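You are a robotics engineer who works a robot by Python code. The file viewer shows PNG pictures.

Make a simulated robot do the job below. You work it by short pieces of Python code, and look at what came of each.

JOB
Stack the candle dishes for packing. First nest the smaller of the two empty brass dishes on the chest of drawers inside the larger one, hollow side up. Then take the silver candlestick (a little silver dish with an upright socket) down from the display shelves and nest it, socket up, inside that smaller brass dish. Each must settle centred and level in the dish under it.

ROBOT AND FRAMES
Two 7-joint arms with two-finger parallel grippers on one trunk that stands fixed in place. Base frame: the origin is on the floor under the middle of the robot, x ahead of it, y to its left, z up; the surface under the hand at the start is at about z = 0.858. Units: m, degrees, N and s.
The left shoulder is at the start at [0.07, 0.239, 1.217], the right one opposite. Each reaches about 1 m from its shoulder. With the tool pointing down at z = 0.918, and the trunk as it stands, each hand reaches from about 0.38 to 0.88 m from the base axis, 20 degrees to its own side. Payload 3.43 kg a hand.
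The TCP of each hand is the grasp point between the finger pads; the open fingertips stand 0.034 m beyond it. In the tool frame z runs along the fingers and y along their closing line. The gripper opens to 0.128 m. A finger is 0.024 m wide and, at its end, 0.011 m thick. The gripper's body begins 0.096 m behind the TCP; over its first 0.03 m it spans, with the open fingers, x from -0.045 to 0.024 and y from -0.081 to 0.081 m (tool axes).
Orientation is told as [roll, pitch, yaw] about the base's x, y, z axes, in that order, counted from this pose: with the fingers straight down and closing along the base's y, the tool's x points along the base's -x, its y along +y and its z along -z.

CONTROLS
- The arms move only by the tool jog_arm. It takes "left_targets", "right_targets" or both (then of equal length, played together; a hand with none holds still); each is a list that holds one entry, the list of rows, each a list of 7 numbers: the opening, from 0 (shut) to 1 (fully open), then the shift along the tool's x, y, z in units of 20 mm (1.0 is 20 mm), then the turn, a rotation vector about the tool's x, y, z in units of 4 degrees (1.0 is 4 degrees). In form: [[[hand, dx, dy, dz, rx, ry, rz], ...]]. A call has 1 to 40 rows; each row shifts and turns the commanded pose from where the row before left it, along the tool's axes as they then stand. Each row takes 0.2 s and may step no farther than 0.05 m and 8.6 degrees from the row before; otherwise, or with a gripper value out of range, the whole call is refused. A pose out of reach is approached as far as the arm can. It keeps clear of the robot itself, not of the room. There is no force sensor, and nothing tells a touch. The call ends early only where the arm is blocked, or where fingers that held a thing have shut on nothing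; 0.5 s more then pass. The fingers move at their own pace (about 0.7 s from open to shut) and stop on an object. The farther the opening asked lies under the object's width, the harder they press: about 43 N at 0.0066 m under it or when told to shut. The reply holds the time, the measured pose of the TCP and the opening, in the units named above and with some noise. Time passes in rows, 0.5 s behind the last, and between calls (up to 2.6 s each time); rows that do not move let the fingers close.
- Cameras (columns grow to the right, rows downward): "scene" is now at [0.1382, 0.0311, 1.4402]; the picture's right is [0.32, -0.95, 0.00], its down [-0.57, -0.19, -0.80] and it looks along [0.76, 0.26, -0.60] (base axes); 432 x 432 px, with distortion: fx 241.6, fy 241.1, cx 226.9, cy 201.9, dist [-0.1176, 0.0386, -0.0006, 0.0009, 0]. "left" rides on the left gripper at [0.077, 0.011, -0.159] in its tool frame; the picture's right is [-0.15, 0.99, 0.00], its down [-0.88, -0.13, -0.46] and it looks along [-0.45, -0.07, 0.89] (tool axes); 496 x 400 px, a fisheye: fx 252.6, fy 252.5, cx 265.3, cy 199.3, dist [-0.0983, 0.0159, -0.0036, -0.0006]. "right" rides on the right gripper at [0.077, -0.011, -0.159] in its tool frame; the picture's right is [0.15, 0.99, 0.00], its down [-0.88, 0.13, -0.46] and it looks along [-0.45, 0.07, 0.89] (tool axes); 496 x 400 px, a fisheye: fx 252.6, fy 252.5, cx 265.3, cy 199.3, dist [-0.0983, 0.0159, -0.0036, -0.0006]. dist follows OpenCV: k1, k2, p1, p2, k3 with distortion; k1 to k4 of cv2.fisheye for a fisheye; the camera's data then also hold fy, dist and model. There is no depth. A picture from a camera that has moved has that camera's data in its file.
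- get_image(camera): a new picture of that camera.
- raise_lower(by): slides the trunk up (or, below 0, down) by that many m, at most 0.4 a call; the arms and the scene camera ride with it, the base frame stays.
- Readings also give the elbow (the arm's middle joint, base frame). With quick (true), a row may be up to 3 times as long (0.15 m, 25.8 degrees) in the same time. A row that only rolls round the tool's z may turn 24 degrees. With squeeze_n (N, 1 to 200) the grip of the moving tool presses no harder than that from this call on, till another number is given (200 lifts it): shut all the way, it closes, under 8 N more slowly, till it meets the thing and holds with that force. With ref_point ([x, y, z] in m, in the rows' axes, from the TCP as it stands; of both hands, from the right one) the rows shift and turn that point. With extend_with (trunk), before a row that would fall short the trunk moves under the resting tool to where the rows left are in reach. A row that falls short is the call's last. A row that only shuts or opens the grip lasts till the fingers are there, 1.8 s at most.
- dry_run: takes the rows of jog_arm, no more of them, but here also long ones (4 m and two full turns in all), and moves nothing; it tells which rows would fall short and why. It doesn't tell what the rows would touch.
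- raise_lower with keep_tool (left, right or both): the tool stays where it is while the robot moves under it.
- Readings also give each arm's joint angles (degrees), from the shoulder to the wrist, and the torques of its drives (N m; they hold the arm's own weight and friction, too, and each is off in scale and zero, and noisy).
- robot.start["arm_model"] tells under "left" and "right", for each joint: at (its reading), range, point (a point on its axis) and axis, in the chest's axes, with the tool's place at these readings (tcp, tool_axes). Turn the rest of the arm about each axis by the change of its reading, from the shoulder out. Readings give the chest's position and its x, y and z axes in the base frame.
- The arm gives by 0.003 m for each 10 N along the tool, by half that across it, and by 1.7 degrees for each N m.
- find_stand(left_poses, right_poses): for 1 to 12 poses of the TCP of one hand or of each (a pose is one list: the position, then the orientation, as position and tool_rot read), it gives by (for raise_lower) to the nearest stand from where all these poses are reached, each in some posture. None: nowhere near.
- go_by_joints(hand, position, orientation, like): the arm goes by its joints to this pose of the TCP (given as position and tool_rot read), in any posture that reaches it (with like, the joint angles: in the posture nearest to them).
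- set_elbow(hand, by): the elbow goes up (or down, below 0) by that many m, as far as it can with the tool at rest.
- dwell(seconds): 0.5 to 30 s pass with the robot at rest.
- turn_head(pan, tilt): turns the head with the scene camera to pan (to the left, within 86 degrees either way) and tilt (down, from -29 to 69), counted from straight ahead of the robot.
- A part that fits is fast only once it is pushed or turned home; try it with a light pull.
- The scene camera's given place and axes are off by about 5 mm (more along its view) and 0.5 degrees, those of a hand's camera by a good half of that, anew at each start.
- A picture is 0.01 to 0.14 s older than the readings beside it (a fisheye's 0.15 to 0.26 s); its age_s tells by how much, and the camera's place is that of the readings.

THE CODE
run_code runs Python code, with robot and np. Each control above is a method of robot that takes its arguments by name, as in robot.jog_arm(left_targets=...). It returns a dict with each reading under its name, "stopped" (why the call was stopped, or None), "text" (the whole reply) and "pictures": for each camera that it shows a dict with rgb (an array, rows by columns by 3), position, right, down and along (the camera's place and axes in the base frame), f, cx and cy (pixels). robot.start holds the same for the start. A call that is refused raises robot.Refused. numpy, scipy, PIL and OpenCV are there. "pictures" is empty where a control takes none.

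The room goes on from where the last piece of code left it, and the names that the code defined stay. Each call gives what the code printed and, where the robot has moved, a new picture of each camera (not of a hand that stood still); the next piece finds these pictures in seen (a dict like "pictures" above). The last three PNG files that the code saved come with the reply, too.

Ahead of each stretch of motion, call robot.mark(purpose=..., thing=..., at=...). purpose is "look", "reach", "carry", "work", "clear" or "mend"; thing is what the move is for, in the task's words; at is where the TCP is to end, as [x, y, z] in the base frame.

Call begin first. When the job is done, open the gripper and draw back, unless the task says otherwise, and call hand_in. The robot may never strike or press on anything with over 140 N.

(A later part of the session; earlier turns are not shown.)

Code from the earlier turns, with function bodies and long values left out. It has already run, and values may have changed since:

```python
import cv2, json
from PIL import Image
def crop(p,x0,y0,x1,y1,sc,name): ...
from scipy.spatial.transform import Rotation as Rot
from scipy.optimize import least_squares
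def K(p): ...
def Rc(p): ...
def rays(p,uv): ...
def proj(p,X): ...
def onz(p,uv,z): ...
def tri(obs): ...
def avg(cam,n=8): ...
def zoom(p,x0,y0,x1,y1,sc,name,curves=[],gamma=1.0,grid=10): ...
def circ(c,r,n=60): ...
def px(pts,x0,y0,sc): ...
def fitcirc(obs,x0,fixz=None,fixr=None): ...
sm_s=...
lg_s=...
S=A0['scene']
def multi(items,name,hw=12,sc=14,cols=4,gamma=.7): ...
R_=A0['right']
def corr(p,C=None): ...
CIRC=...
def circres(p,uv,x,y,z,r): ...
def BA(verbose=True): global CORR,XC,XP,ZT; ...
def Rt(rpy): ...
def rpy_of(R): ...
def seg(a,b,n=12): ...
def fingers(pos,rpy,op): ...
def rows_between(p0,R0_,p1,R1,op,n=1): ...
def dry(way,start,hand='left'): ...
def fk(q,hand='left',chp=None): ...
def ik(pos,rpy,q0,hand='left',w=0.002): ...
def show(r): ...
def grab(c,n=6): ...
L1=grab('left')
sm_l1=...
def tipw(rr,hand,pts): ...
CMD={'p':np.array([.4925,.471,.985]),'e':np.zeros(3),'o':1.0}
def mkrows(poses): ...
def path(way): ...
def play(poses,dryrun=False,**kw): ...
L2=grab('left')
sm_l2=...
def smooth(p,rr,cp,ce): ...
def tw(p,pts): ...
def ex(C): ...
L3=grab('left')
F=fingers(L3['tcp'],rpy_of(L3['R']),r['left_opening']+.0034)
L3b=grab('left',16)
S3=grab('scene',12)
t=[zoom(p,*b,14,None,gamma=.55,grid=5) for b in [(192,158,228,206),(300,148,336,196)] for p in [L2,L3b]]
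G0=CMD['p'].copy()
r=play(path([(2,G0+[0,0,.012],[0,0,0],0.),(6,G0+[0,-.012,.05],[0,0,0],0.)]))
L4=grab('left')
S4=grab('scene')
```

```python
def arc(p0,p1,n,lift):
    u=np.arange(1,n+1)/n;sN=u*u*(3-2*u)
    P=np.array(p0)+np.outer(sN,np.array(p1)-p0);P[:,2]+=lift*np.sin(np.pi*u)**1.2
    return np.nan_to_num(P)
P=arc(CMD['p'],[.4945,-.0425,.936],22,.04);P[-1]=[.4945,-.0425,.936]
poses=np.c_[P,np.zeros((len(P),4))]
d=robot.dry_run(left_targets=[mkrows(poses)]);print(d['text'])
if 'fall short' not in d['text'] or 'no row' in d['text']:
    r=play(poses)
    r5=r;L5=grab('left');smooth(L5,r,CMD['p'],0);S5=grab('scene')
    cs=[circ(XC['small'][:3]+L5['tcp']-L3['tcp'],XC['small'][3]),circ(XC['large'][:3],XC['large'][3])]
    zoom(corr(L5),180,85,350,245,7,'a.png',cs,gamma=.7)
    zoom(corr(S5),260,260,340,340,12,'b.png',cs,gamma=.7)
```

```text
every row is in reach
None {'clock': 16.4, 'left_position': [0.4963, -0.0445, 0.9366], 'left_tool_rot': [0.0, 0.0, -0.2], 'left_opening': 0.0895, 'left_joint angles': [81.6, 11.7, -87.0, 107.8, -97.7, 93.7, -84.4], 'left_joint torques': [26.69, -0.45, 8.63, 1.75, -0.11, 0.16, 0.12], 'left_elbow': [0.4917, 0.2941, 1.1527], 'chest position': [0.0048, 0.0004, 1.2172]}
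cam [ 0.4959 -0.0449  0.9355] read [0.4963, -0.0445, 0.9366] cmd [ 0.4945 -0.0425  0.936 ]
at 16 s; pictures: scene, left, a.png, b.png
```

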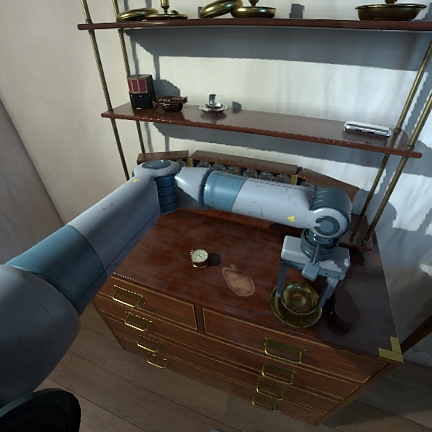

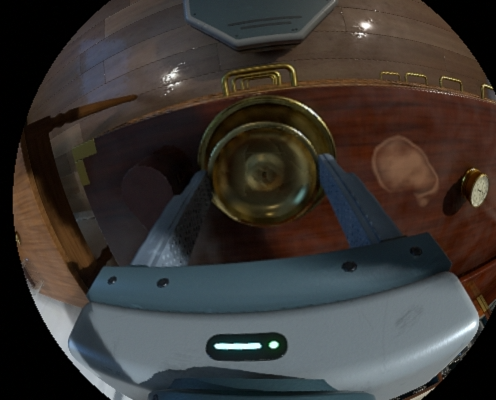

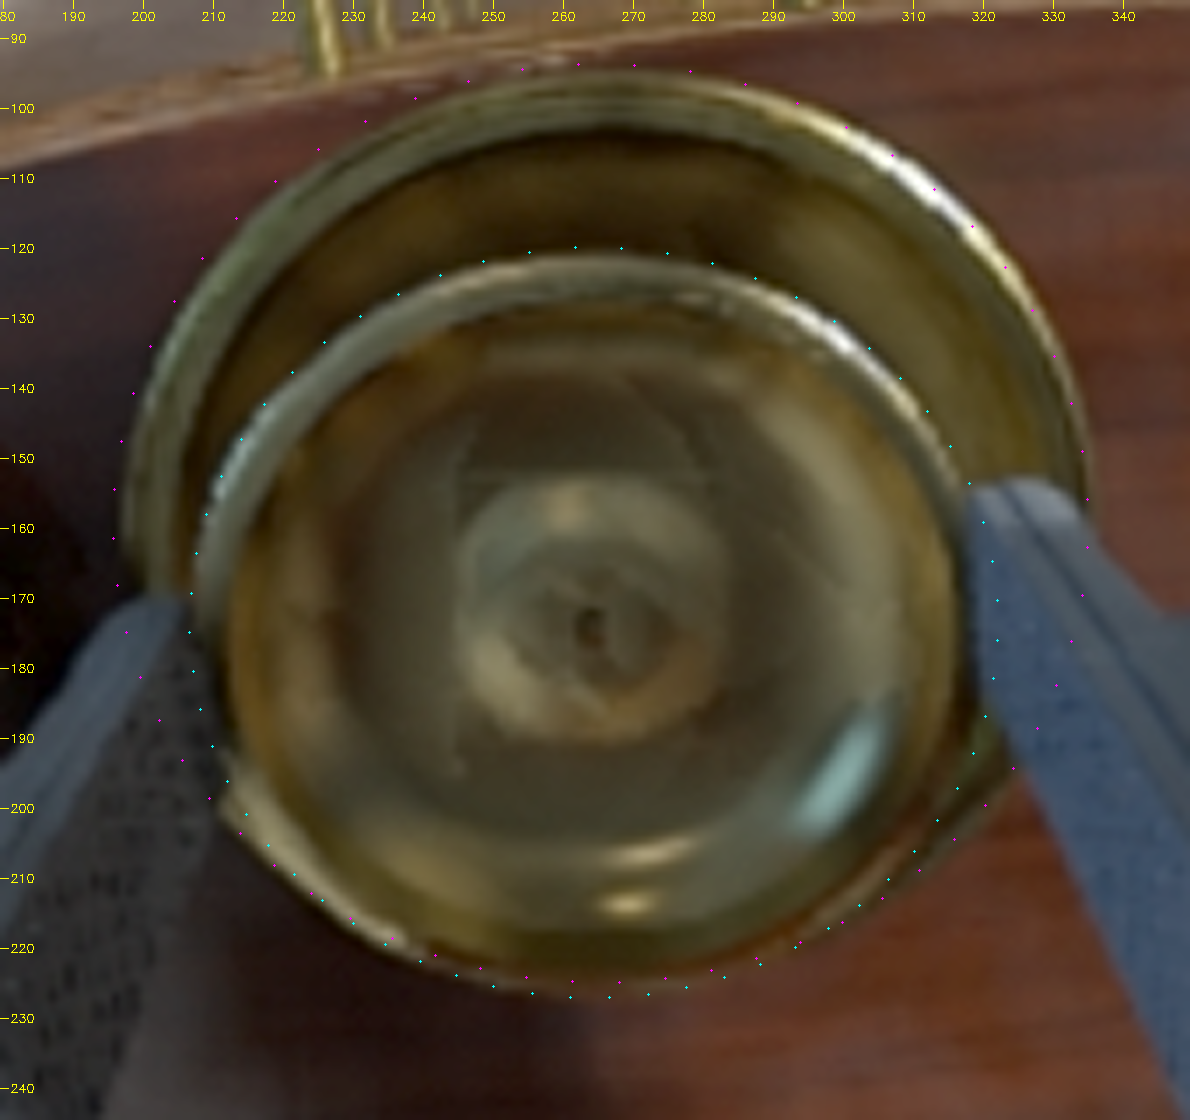

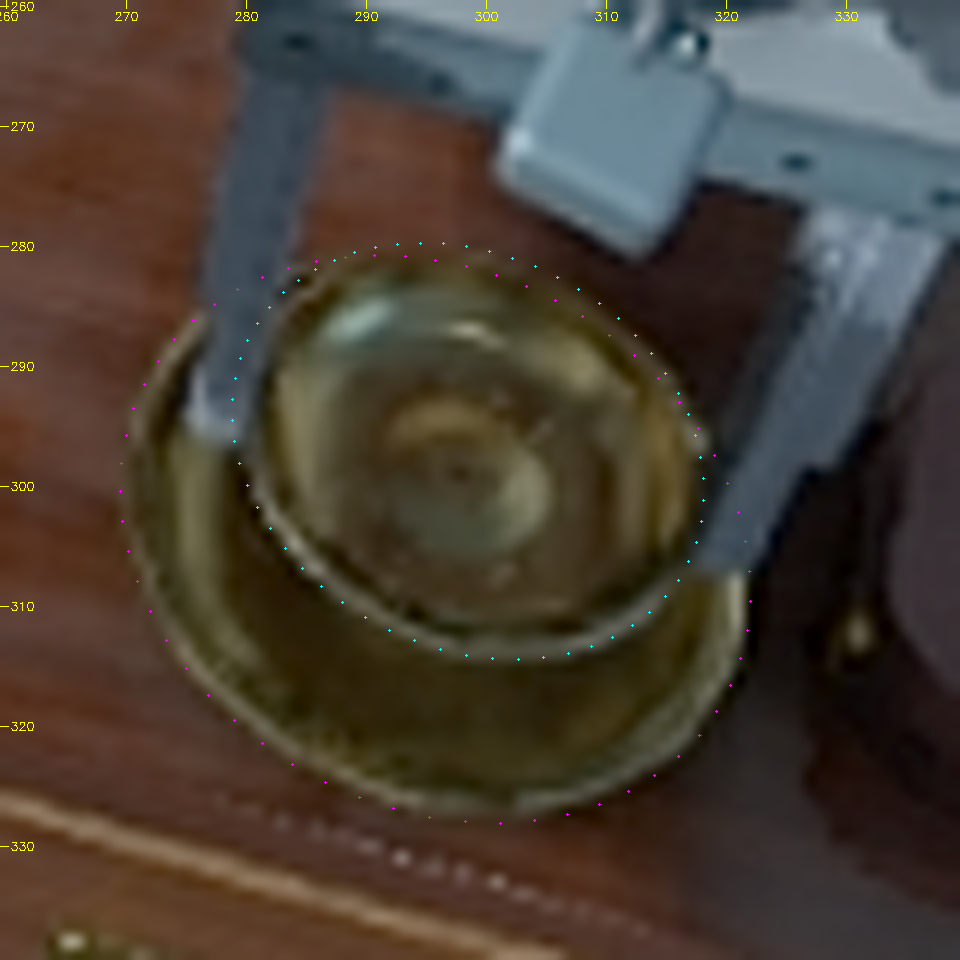

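```python
lg_l5=px([(122,560),(123,480),(148,380),(200,280),(280,185),(390,115),(500,80),(620,70),(740,82),(850,120),(950,190),(1030,290),(1078,400),(1093,480),(1010,790),(930,865)],180,85,7)
lg_in=px([(170,560),(180,440),(230,310),(330,210),(470,145),(620,125),(780,150),(900,220),(990,330),(1040,450)],180,85,7)
sm_l5=sm_l2.copy()
CIRC['large'][0].append((L5,lg_l5))
BA(False);print(XC,ZT)
zs_=XC['small'][2]+L5['tcp'][2]-L3['tcp'][2]
a=fitcirc([(corr(L5),sm_l5)],[.495,-.04,zs_,.047],fixz=zs_);print('small',a)
for z in [.875,.877,.879,.881]: print('large',fitcirc([(corr(L5),lg_l5)],XC['large'],fixz=z),fitcirc([(corr(L5),lg_in)],XC['large'],fixz=z))
print(L5['tcp'],CMD)
```

```text
{'small': array([0.497 , 0.4724, 0.874 , 0.0477]), 'large': array([ 0.4956, -0.0415,  0.8776,  0.0655])} 0.8587552404257518
small (array([ 0.4972, -0.0441,  0.9066,  0.0479]), 0.6)
large (array([ 0.4965, -0.0415,  0.875 ,  0.0663]), 0.36) (array([ 0.4972, -0.0419,  0.875 ,  0.0598]), 0.48)
large (array([ 0.4959, -0.0414,  0.877 ,  0.0657]), 0.36) (array([ 0.4965, -0.0418,  0.877 ,  0.0592]), 0.48)
large (array([ 0.4952, -0.0413,  0.879 ,  0.0651]), 0.36) (array([ 0.4958, -0.0417,  0.879 ,  0.0587]), 0.48)
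large (array([ 0.4945, -0.0413,  0.881 ,  0.0645]), 0.36) (array([ 0.4951, -0.0416,  0.881 ,  0.0582]), 0.48)
[ 0.4956 -0.044   0.936 ] {'p': array([ 0.4945, -0.0425,  0.936 ]), 'e': array([0., 0., 0.]), 'o': 0.0}
at 16 s; pictures: none, as the robot has not moved
```

```python
tgt=CMD['p']+[-.0015,.0027,0];tgt[2]=.9105
r=play(path([(3,[tgt[0],tgt[1],.921],[0,0,0],0.),(7,tgt,[0,0,0],0.)]))
r6=r;L6=grab('left',10);smooth(L6,r,CMD['p']+[.0015,-.002,0],0);S6=grab('scene',10)
cs=[circ(XC['small'][:3]+L6['tcp']-L3['tcp'],XC['small'][3]),circ(XC['large'][:3],XC['large'][3])]
zoom(corr(L6),175,90,355,255,7,'a.png',cs,gamma=.6)
zoom(corr(S6),260,260,340,340,12,'b.png',[],gamma=.6)
```

```text
None {'clock': 17.9, 'left_position': [0.4922, -0.0401, 0.9117], 'left_tool_rot': [0.1, 0.0, -0.2], 'left_opening': 0.0895, 'left_joint angles': [79.7, 12.2, -88.5, 108.2, -100.0, 92.4, -84.4], 'left_joint torques': [25.43, -0.98, 7.52, 1.25, -0.07, 0.18, 0.1], 'left_elbow': [0.4898, 0.2969, 1.144], 'chest position': [0.0047, 0.0004, 1.2172]}
cam [ 0.4928 -0.0411  0.913 ] read [0.4922, -0.0401, 0.9117] cmd [ 0.4945 -0.0418  0.9105]
at 18 s; pictures: scene, left, a.png, b.png
```

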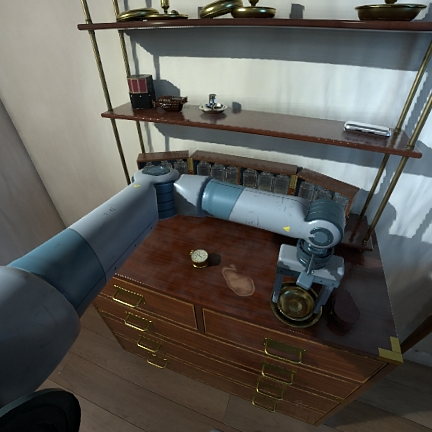

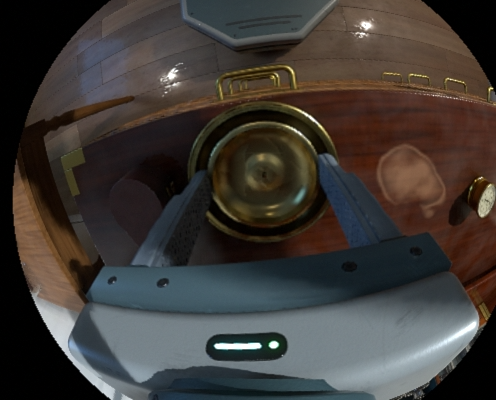

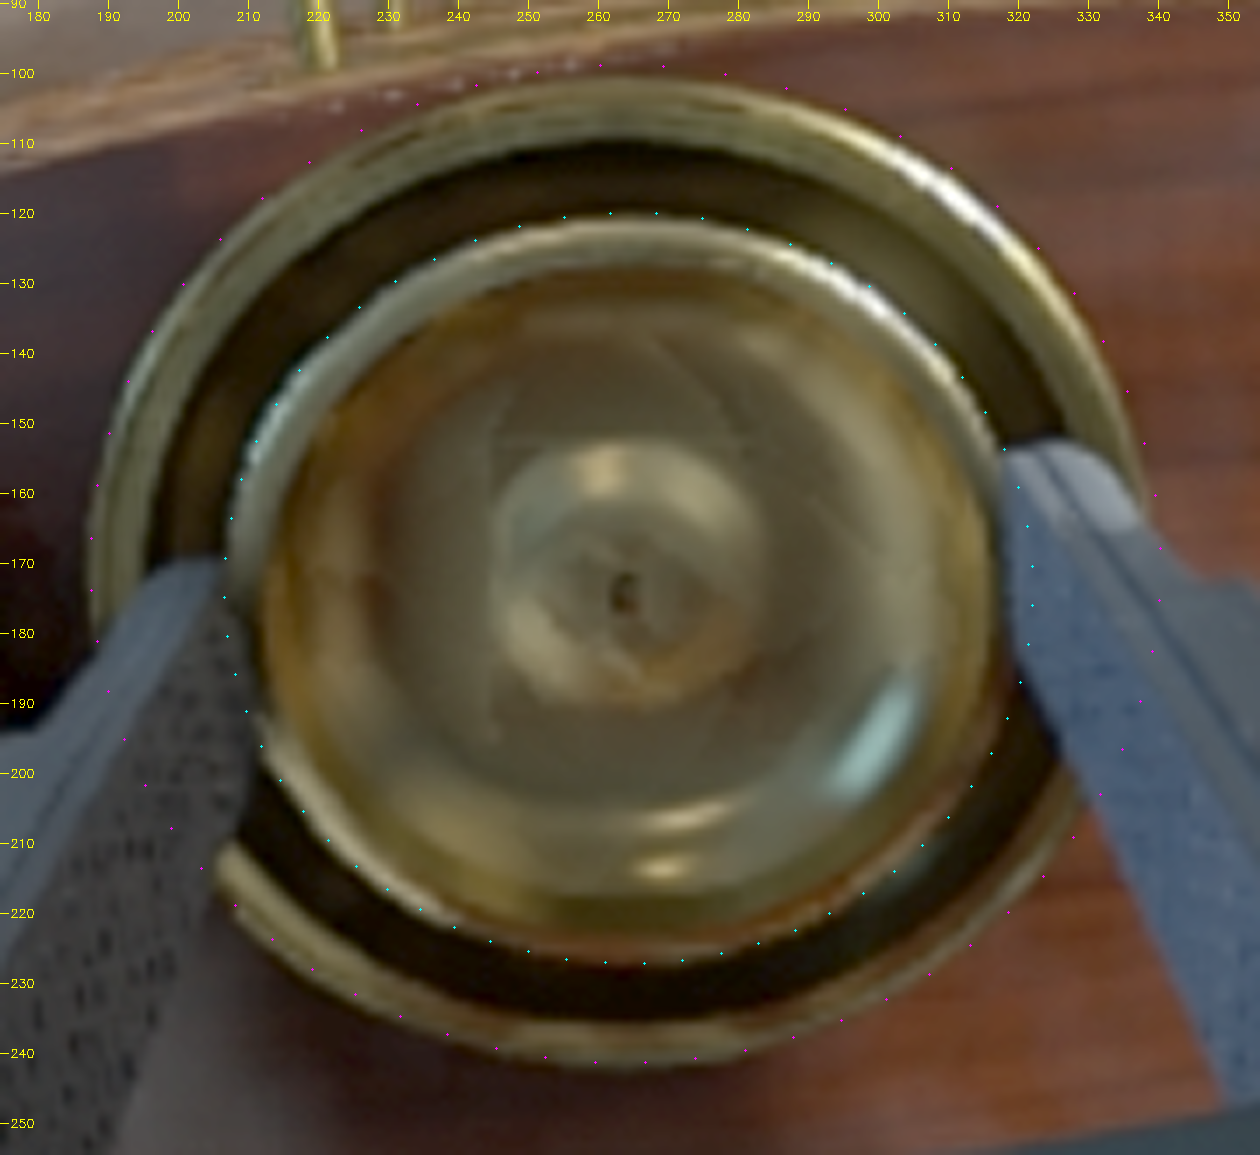

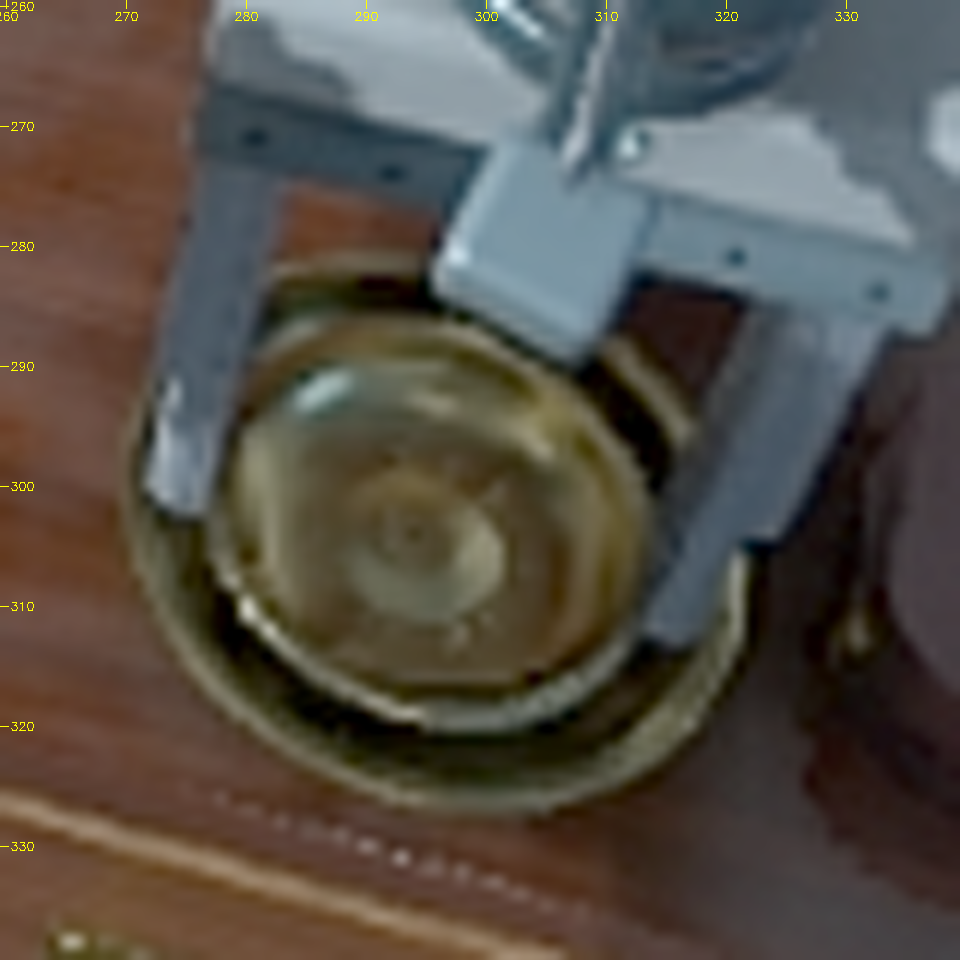

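```python
lg_l6=px([(92,630),(85,540),(103,430),(150,325),(230,228),(350,140),(480,95),(620,77),(760,92),(890,138),(1000,215),(1080,315),(1130,430),(1146,505),(1080,822),(1000,920),(890,1000),(760,1052),(620,1069),(480,1048),(360,1005),(270,945),(215,885)],175,90,7)
lg_in6=px([(148,560),(160,440),(215,325),(320,225),(460,162),(620,140),(790,168),(910,228),(1010,325),(1065,430),(1055,770),(990,890),(870,972),(750,1012),(620,1022),(480,1003),(340,940),(240,845)],175,90,7)
zs_=XC['small'][2]+L6['tcp'][2]-L3['tcp'][2]
print('small',fitcirc([(corr(L6),sm_l5)],[.495,-.04,zs_,.047],fixz=zs_))
for z in [.873,.875,.877,.879]: print('large',fitcirc([(corr(L6),lg_l6)],XC['large'],fixz=z),fitcirc([(corr(L6),lg_in6)],XC['large'],fixz=z))
print(L6['tcp'])
# did the large dish move in the scene picture?
t=[zoom(p,262,275,332,335,9,None,[circ(XC['large'][:3],XC['large'][3])],gamma=.6) for p in [corr(S5),corr(S6)]]
Image.fromarray(np.hstack(t)).save('b.png')
```

```text
small (array([ 0.4948, -0.0411,  0.8823,  0.0479]), 0.6)
large (array([ 0.4982, -0.0426,  0.873 ,  0.0671]), 0.42) (array([ 0.4986, -0.0425,  0.873 ,  0.06  ]), 0.9)
large (array([ 0.4974, -0.0425,  0.875 ,  0.0664]), 0.42) (array([ 0.4978, -0.0424,  0.875 ,  0.0594]), 0.9)
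large (array([ 0.4966, -0.0423,  0.877 ,  0.0657]), 0.42) (array([ 0.497 , -0.0423,  0.877 ,  0.0587]), 0.9)
large (array([ 0.4958, -0.0422,  0.879 ,  0.0651]), 0.42) (array([ 0.4961, -0.0421,  0.879 ,  0.0581]), 0.9)
[ 0.4932 -0.041   0.9117]
at 18 s; pictures: b.png
```

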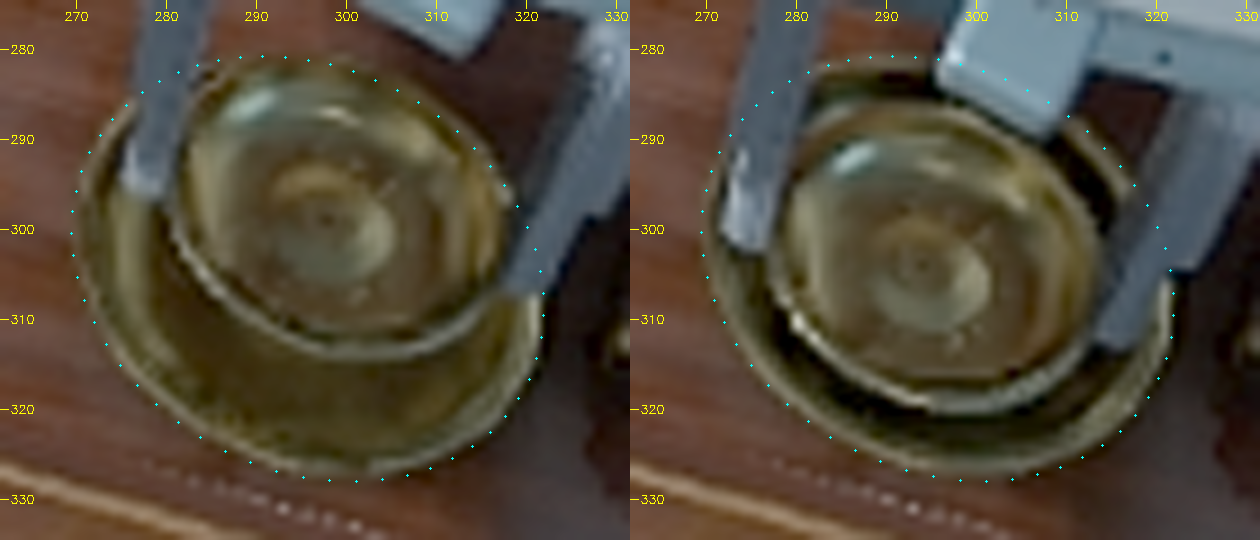

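```python
tgt=CMD['p']+[.0014,-.001,-.001]
poses=np.array([np.r_[tgt,0,0,0,0]]*2+[np.r_[tgt,0,0,0,.0938/.128]])
r=play(poses)
r7=r;L7=grab('left',10);smooth(L7,r,CMD['p'],0);S7=grab('scene',10)
cs=[circ(XC['small'][:3]+L7['tcp']-L3['tcp'],XC['small'][3]),circ(XC['large'][:3],XC['large'][3])]
zoom(corr(L7),175,90,355,255,7,'a.png',cs,gamma=.6)
zoom(corr(S7),260,260,340,340,12,'b.png',[],gamma=.6)
```

```text
None {'clock': 18.7, 'left_position': [0.4938, -0.0405, 0.912], 'left_tool_rot': [0.4, 0.3, 0.0], 'left_opening': 0.0942, 'left_joint angles': [79.8, 11.8, -88.7, 107.3, -99.7, 92.7, -84.9], 'left_joint torques': [25.62, -0.97, 7.32, 0.06, -0.84, -0.43, -0.08], 'left_elbow': [0.49, 0.2974, 1.1417], 'chest position': [0.0036, -0.0004, 1.2174]}
cam [ 0.4934 -0.0413  0.913 ] read [0.4938, -0.0405, 0.912] cmd [ 0.4944 -0.0408  0.9095]
at 19 s; pictures: scene, left, a.png, b.png
```

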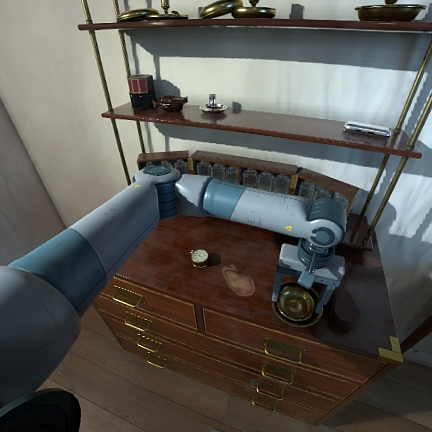

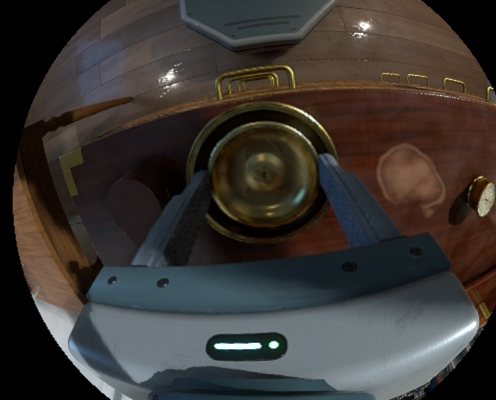

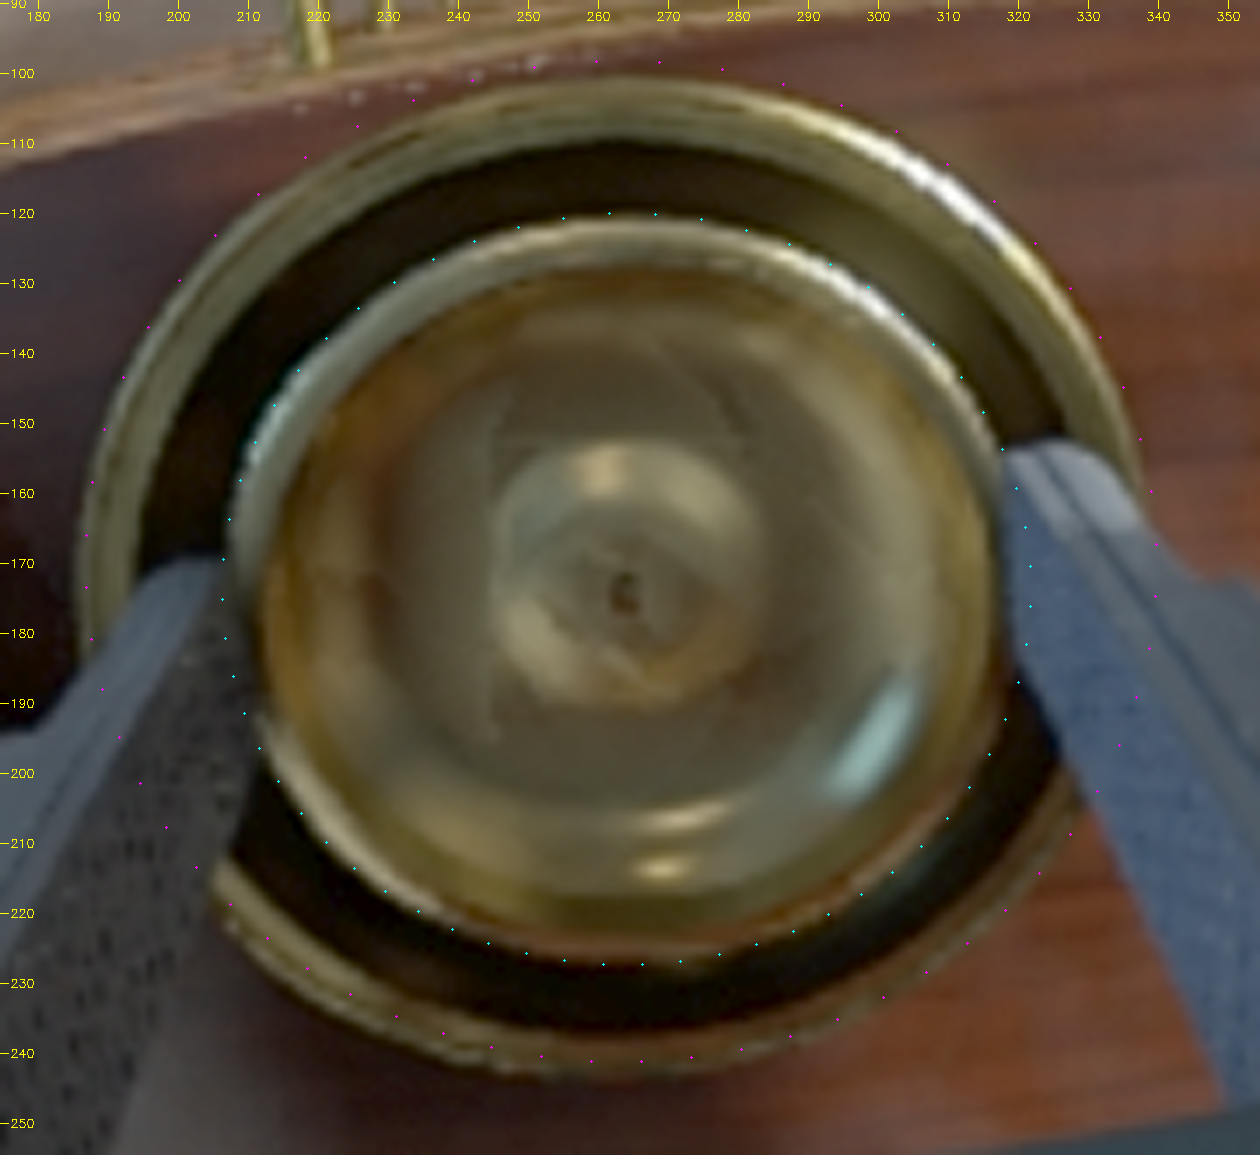

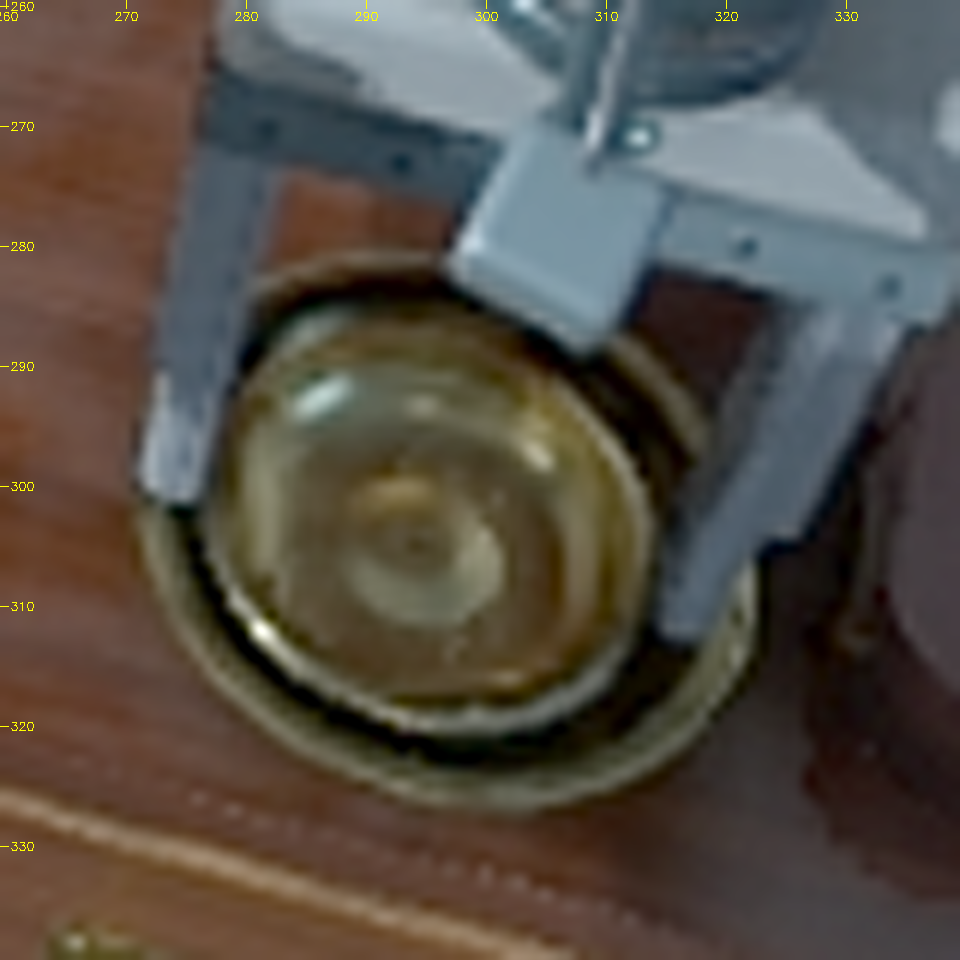

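```python
print(r7['text'][:300])
p=CMD['p'].copy();o=CMD['o']
robot.mark(purpose='clear',thing='smaller brass dish',at=list(map(float,p+[0,0,.06])))
r=play(path([(2,p+[0,0,.012],[0,0,0],o),(6,p+[0,0,.06],[0,0,0],o)]))
r8=r;L8=grab('left',10);smooth(L8,r,CMD['p'],0);S8=grab('scene',10)
cs=[circ(XC['large'][:3],XC['large'][3])]
zoom(corr(L8),190,80,345,225,8,'a.png',cs,gamma=.6)
zoom(corr(S8),260,265,340,340,12,'b.png',cs,gamma=.6)
```

```text
clock: 18.7
left_position: [0.4938, -0.0405, 0.912]
left_tool_rot: [0.4, 0.3, 0.0]
left_opening: 0.0942
left_joint angles: [79.8, 11.8, -88.7, 107.3, -99.7, 92.7, -84.9]
left_joint torques: [25.62, -0.97, 7.32, 0.06, -0.84, -0.43, -0.08]
left_elbow: [0.49, 0.2974, 1.1417]
right_position: [0.438, 0.0
None {'clock': 20.4, 'left_position': [0.4945, -0.0401, 0.9699], 'left_tool_rot': [-0.1, 0.1, -0.1], 'left_opening': 0.0942, 'left_joint angles': [84.2, 12.0, -84.8, 108.6, -94.3, 95.4, -83.9], 'left_joint torques': [27.3, -0.08, 8.77, 0.92, 0.01, 0.2, 0.01], 'left_elbow': [0.4939, 0.2979, 1.1782], 'chest position': [0.0037, -0.0001, 1.2179]}
cam [ 0.4933 -0.041   0.9696] read [0.4945, -0.0401, 0.9699] cmd [ 0.4944 -0.0408  0.9695]
at 20 s; pictures: scene, left, a.png, b.png
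```

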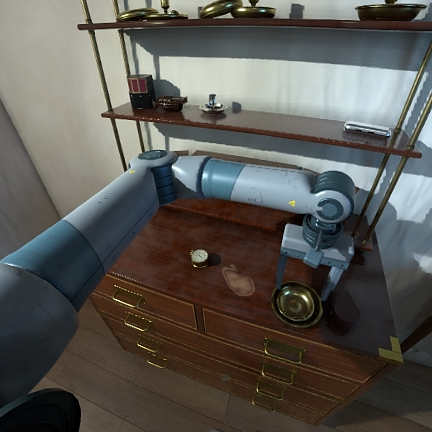

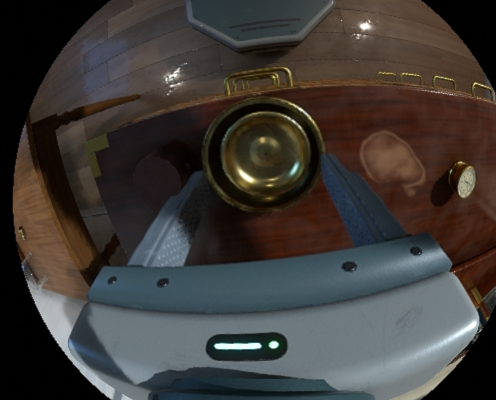

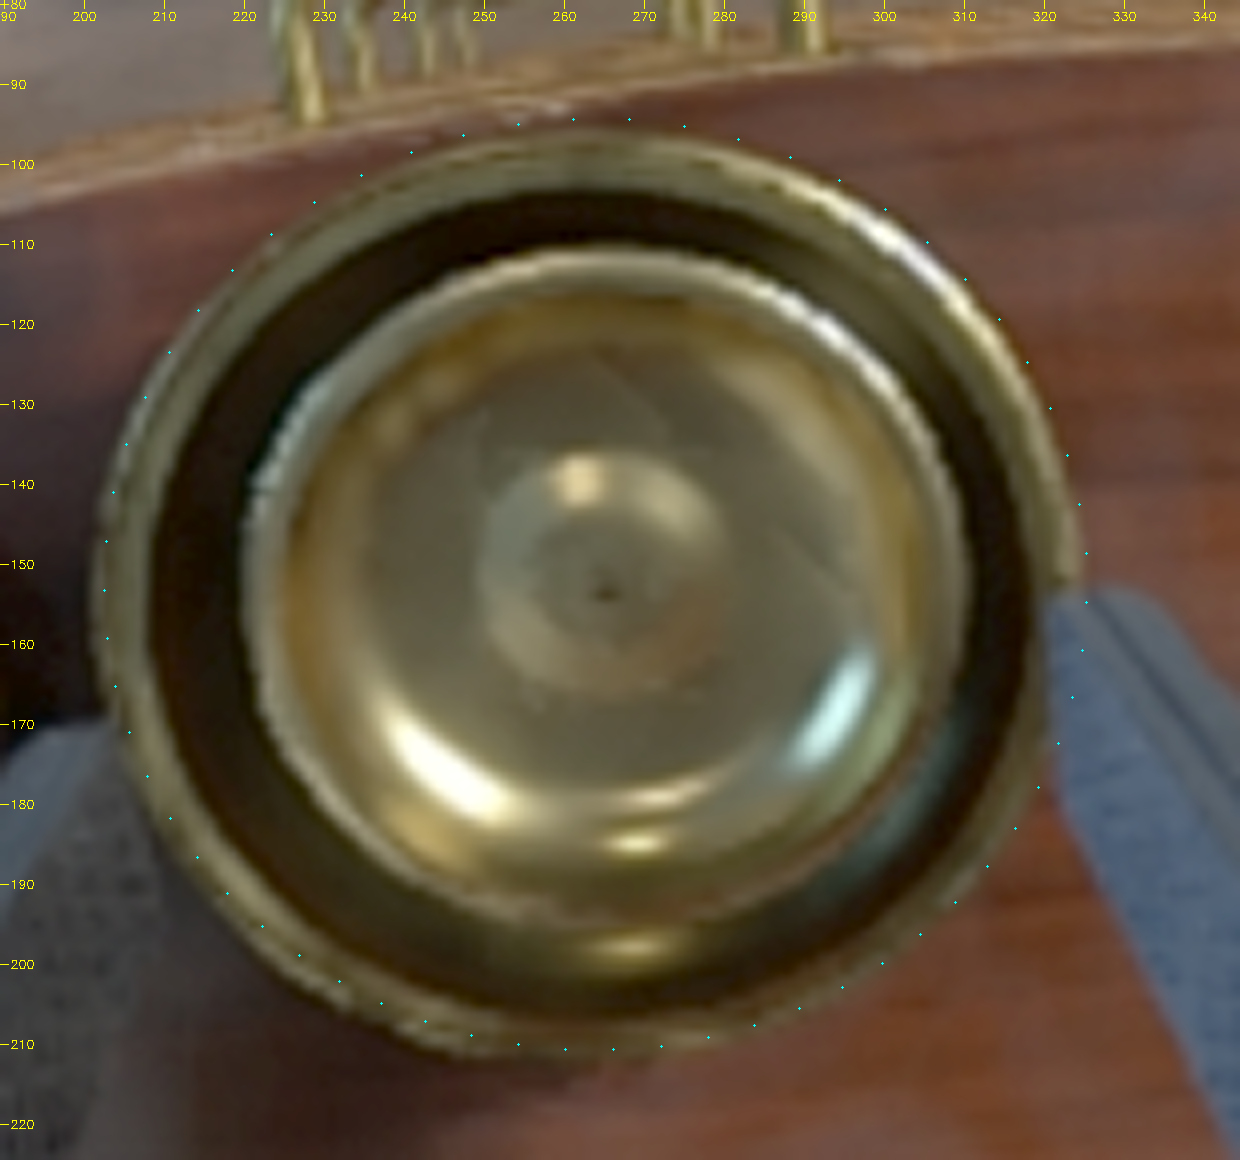

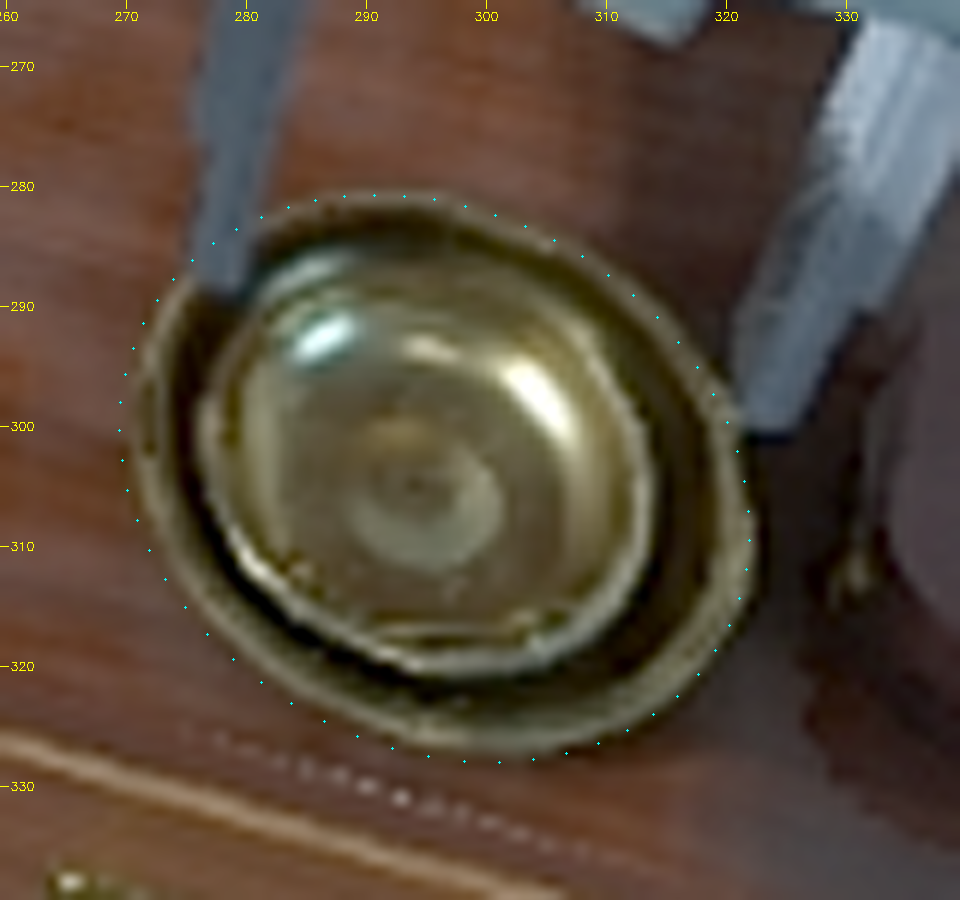

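```python
lg_l8=px([(90,600),(103,480),(150,370),(230,265),(340,185),(460,140),(590,127),(720,140),(840,180),(950,258),(1025,360),(1070,480),(1083,570),(1020,820),(930,925),(820,1005),(700,1050),(580,1064),(450,1050),(330,1005),(220,920),(150,820)],190,80,8)
sm_l8=px([(240,590),(250,480),(295,385),(370,315),(470,265),(600,243),(720,255),(820,305),(900,380),(950,470),(972,580),(950,705),(880,815),(760,897),(620,927),(500,915),(400,875),(310,795),(262,700)],190,80,8)
sm_s8=px([(197,430),(208,500),(245,575),(320,640),(420,675),(500,675),(580,640),(635,575),(657,490),(640,400),(590,320),(210,375)],260,265,12)
lg_s8=px([(130,420),(145,510),(200,615),(300,700),(420,748),(540,752),(650,712),(725,635),(757,540),(742,420),(690,335),(600,255),(500,208),(390,188),(290,205),(160,310)],260,265,12)
Lc,Sc=corr(L8),corr(S8)
print('large',fitcirc([(Lc,lg_l8),(Sc,lg_s8)],XC['large']),fitcirc([(Lc,lg_l8)],XC['large'],fixr=.0656))
print('small',fitcirc([(Lc,sm_l8),(Sc,sm_s8)],[.495,-.04,.88,.047]),fitcirc([(Lc,sm_l8)],[.495,-.04,.88,.047],fixr=.0478))
def fittilt(obs,x0):
    def res(v):
        R=Rot.from_rotvec([v[4],v[5],0]).as_matrix();o=[]
        for p,uv in obs:
            q=dict(p);q['position']=R.T@(np.array(p['position'])-v[:3]);q['right'],q['down'],q['along']=(R.T@Rc(p)).T
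            o+=list(circres(q,uv,0,0,0,v[3]))
        return o
    r=least_squares(res,np.r_[x0,0,0],x_scale=.01);return r.x[:4].round(4),np.degrees(r.x[4:]).round(1),np.sqrt(np.mean(r.fun**2)).round(2)
print(fittilt([(Lc,lg_l8),(Sc,lg_s8)],XC['large']),fittilt([(Lc,sm_l8),(Sc,sm_s8)],[.495,-.04,.88,.047]))
print('ref on table',fittilt([(corr(L1),sm_l1),(corr(S),sm_s)],XC['small']))
Sc=corr(S);zs=XP['sh1'][2];print(XP['sh1'],XP['sh2'])
print('shelf front',onz(Sc,px([(310,342),(700,381),(1000,424),(1265,463)],0,0,3),zs))
print('shelf back',onz(Sc,px([(750,334),(1000,365),(1210,393)],0,0,3),zs))
# rim centre and its mirror image in the shelf give the foot point
foot=onz(Sc,px([(514,(551+732)/2)],188,80,20),zs)[0];print('foot',foot)
def atxy(p,uv,c):
    d=rays(p,uv);o=np.array(p['position']);n=np.r_[c[:2]-o[:2],0];n/=np.linalg.norm(n)
    return o+d*((c-o)@n/(d@n))[:,None]
print(atxy(Sc,px([(237,550),(790,552),(505,295),(438,380),(575,380)],188,80,20),foot))
print('neighbour',onz(Sc,px([(670,665),(570,660)],70,0,6),zs),atxy(Sc,px([(710,595)],70,0,6),np.array([.79,.42,1.23])))
```

```text
large (array([ 0.4957, -0.0426,  0.8812,  0.0656]), 0.45) (array([ 0.4957, -0.0426,  0.8814,  0.0656]), 0.54)
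small (array([ 0.4933, -0.0399,  0.8806,  0.0478]), 0.53) (array([ 0.4934, -0.0399,  0.8801,  0.0478]), 0.38)
(array([ 0.4957, -0.042 ,  0.8812,  0.0656]), array([-2.6,  0.3]), np.float64(0.33)) (array([ 0.493 , -0.0397,  0.8812,  0.0475]), array([-1.1, -1. ]), np.float64(0.51))
ref on table (array([0.4972, 0.4727, 0.8736, 0.0477]), array([-0. , -0.2]), np.float64(0.31))
[0.7281 0.6443 1.2149] [0.735  0.6529 1.4524]
shelf front [[ 0.7277  0.6382  1.2149]
 [ 0.7326  0.2072  1.2149]
 [ 0.728  -0.0461  1.2149]
 [ 0.7333 -0.2469  1.2149]]
shelf back [[ 0.8906  0.2012  1.2149]
 [ 0.889  -0.0517  1.2149]
 [ 0.8949 -0.2468  1.2149]]
foot [0.8444 0.3065 1.2149]
[[0.8289 0.3459 1.2296]
 [0.8602 0.2665 1.2284]
 [0.8443 0.3068 1.2673]
 [0.8405 0.3165 1.2549]
 [0.8481 0.2972 1.2547]]
neighbour [[0.8252 0.4079 1.2149]
 [0.8183 0.4648 1.2149]] [[0.816  0.3766 1.2554]]
at 20 s; pictures: none, as the robot has not moved
```

```python
print('before',fittilt([(corr(L6),lg_l6),(corr(S),lg_s)],XC['large']),fittilt([(corr(L5),lg_l5),(corr(S),lg_s)],XC['large']))
def top(p,c,z,half=.085,n=600,gamma=.6,rings=[]):
    g=np.linspace(-half,half,n);Y,X=np.meshgrid(g,g)
    W=np.c_[(c[0]+X).ravel(),(c[1]+Y).ravel(),np.full(n*n,z)]
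    uv=proj(corr(p),W).astype(np.float32).reshape(n,n,2)
    im=cv2.remap(p['rgb'],uv[...,0],uv[...,1],cv2.INTER_CUBIC)
    im=(255*(im/255.)**gamma).astype(np.uint8)
    for r_ in rings:
        for t in np.linspace(0,6.283,72): cv2.circle(im,(int(n/2+r_/half*n/2*np.cos(t)),int(n/2+r_/half*n/2*np.sin(t))),1,(0,255,255),-1)
    return im
c=[.4957,-.042]
R8=grab('right')
Image.fromarray(np.vstack([np.hstack([top(p,c,.8775,rings=[.0656],n=500) for p in row]) for row in [[L6,L7,L8],[S,S7,S8]]])).save('a.png')
Image.fromarray(np.hstack([zoom(p,180,70,290,160,6,None,gamma=.6) for p in [R_,R8]])).save('b.png')
```

```text
before (array([ 0.4964, -0.0424,  0.8775,  0.0656]), array([0.5, 0.2]), np.float64(0.36)) (array([ 0.4954, -0.0414,  0.8784,  0.0654]), array([0.1, 0.6]), np.float64(0.3))
at 20 s; pictures: a.png, b.png
```

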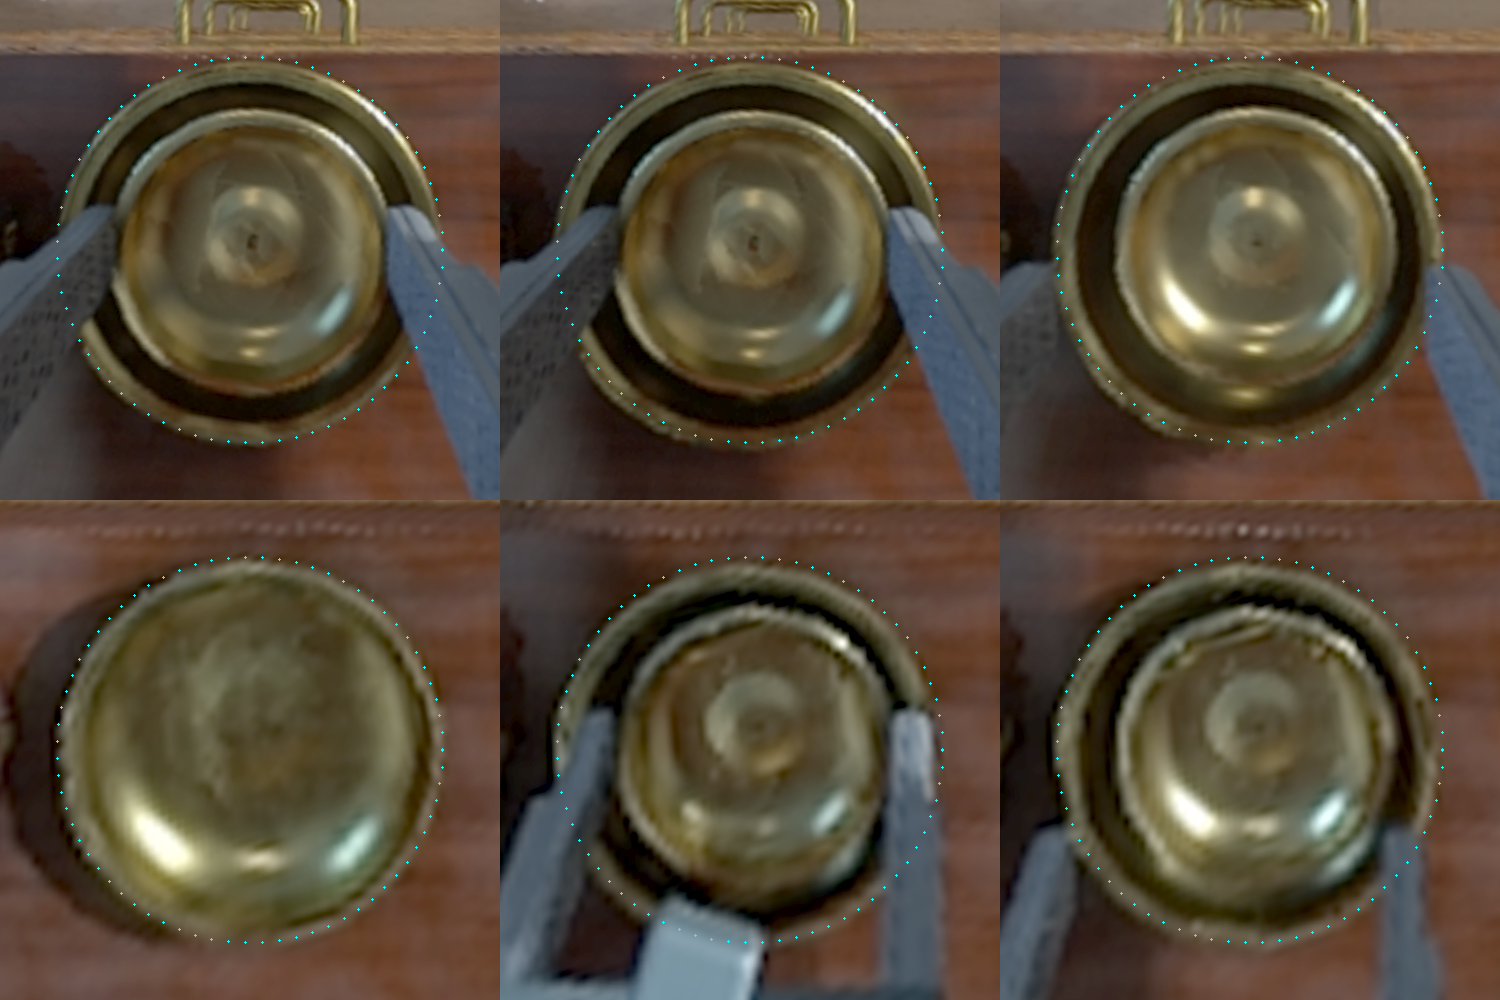

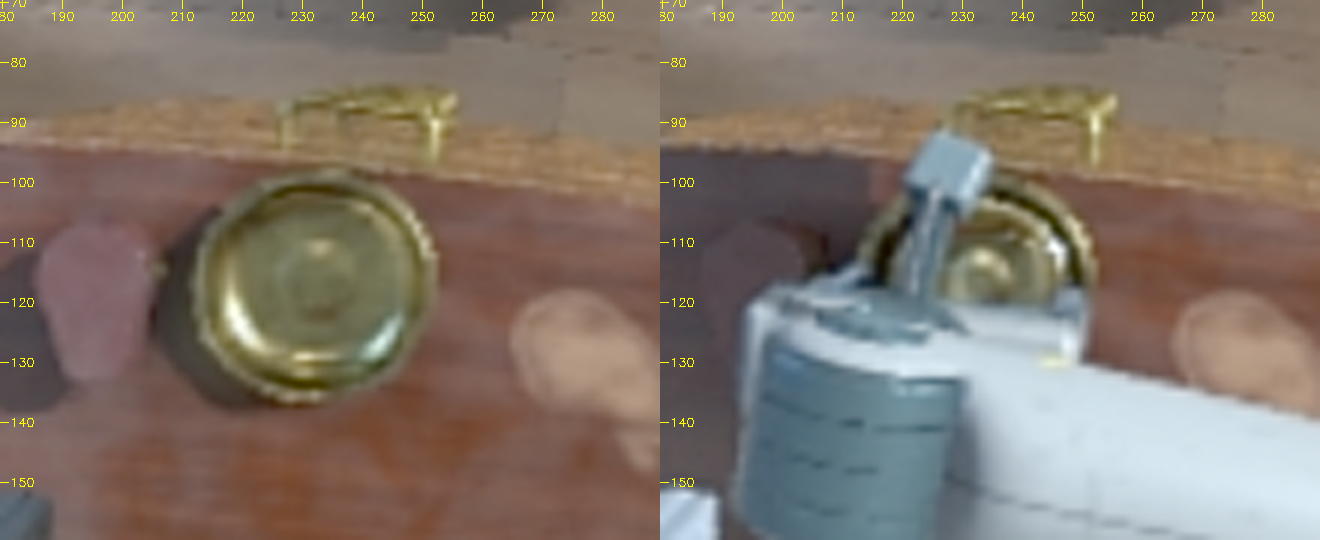

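```python
def patch(p,c,z,half,n=120):
    im=top(p,c,z,half,n,gamma=1.).astype(np.float32).mean(2);im=np.log(im+5)
    return cv2.GaussianBlur(im,(0,0),1.2)-cv2.GaussianBlur(im,(0,0),6)
def shift(p,q,c,z,half,n=120,m=14):
    a=patch(p,c,z,half,n);b=patch(q,c,z,half,n)
    cc=cv2.matchTemplate(b,a[m:-m,m:-m],cv2.TM_CCOEFF_NORMED)
    cc=cv2.resize(cc,None,fx=5,fy=5,interpolation=cv2.INTER_CUBIC)
    i,j=np.unravel_index(cc.argmax(),cc.shape)
    return np.round((np.array([i+.5,j+.5])/5-.5-m)*2*half/(n-1)*1000,1),round(float(cc.max()),2)
for nm,q in [('L5',L5),('L7',L7),('L8',L8)]:
    print(nm,'stain',shift(L6,q,[.53,.12],ZT,.07),'corner',shift(L6,q,XP['frin'][:2]+[.01,0],ZT,.05),'clock',shift(L6,q,XP['clock'],XP['clock'][2],.035))
for nm,q in [('S5',S5),('S6',S6),('S7',S7),('S8',S8)]:
    print(nm,'stain',shift(S,q,[.53,.12],ZT,.07),'corner',shift(S,q,XP['frin'][:2]+[.01,0],ZT,.05))
Image.fromarray(np.hstack([top(p,c,.8775,half=.075,rings=[],n=700) for p in [L6,L8]])).save('a.png')
```

```text
L5 stain (array([0. , 1.6]), 0.97) corner (array([-0.3, -1.2]), 0.73) clock (array([-0.1,  1.5]), 0.74)
L7 stain (array([-0.2,  0.5]), 1.0) corner (array([ 0.3, -1.3]), 0.98) clock (array([0.2, 2.1]), 0.94)
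L8 stain (array([-0.5,  2.8]), 0.99) corner (array([-0.3, -2. ]), 0.72) clock (array([-0.4,  2.7]), 0.72)
S5 stain (array([0.2, 0.2]), 0.99) corner (array([ 0.5, -0.2]), 0.94)
S6 stain (array([-0.2, -0.2]), 0.99) corner (array([0.3, 0.2]), 0.94)
S7 stain (array([0.2, 0. ]), 1.0) corner (array([0.3, 0.2]), 0.95)
S8 stain (array([0.2, 0.2]), 1.0) corner (array([0.3, 0.2]), 0.94)
at 20 s; pictures: a.png
```

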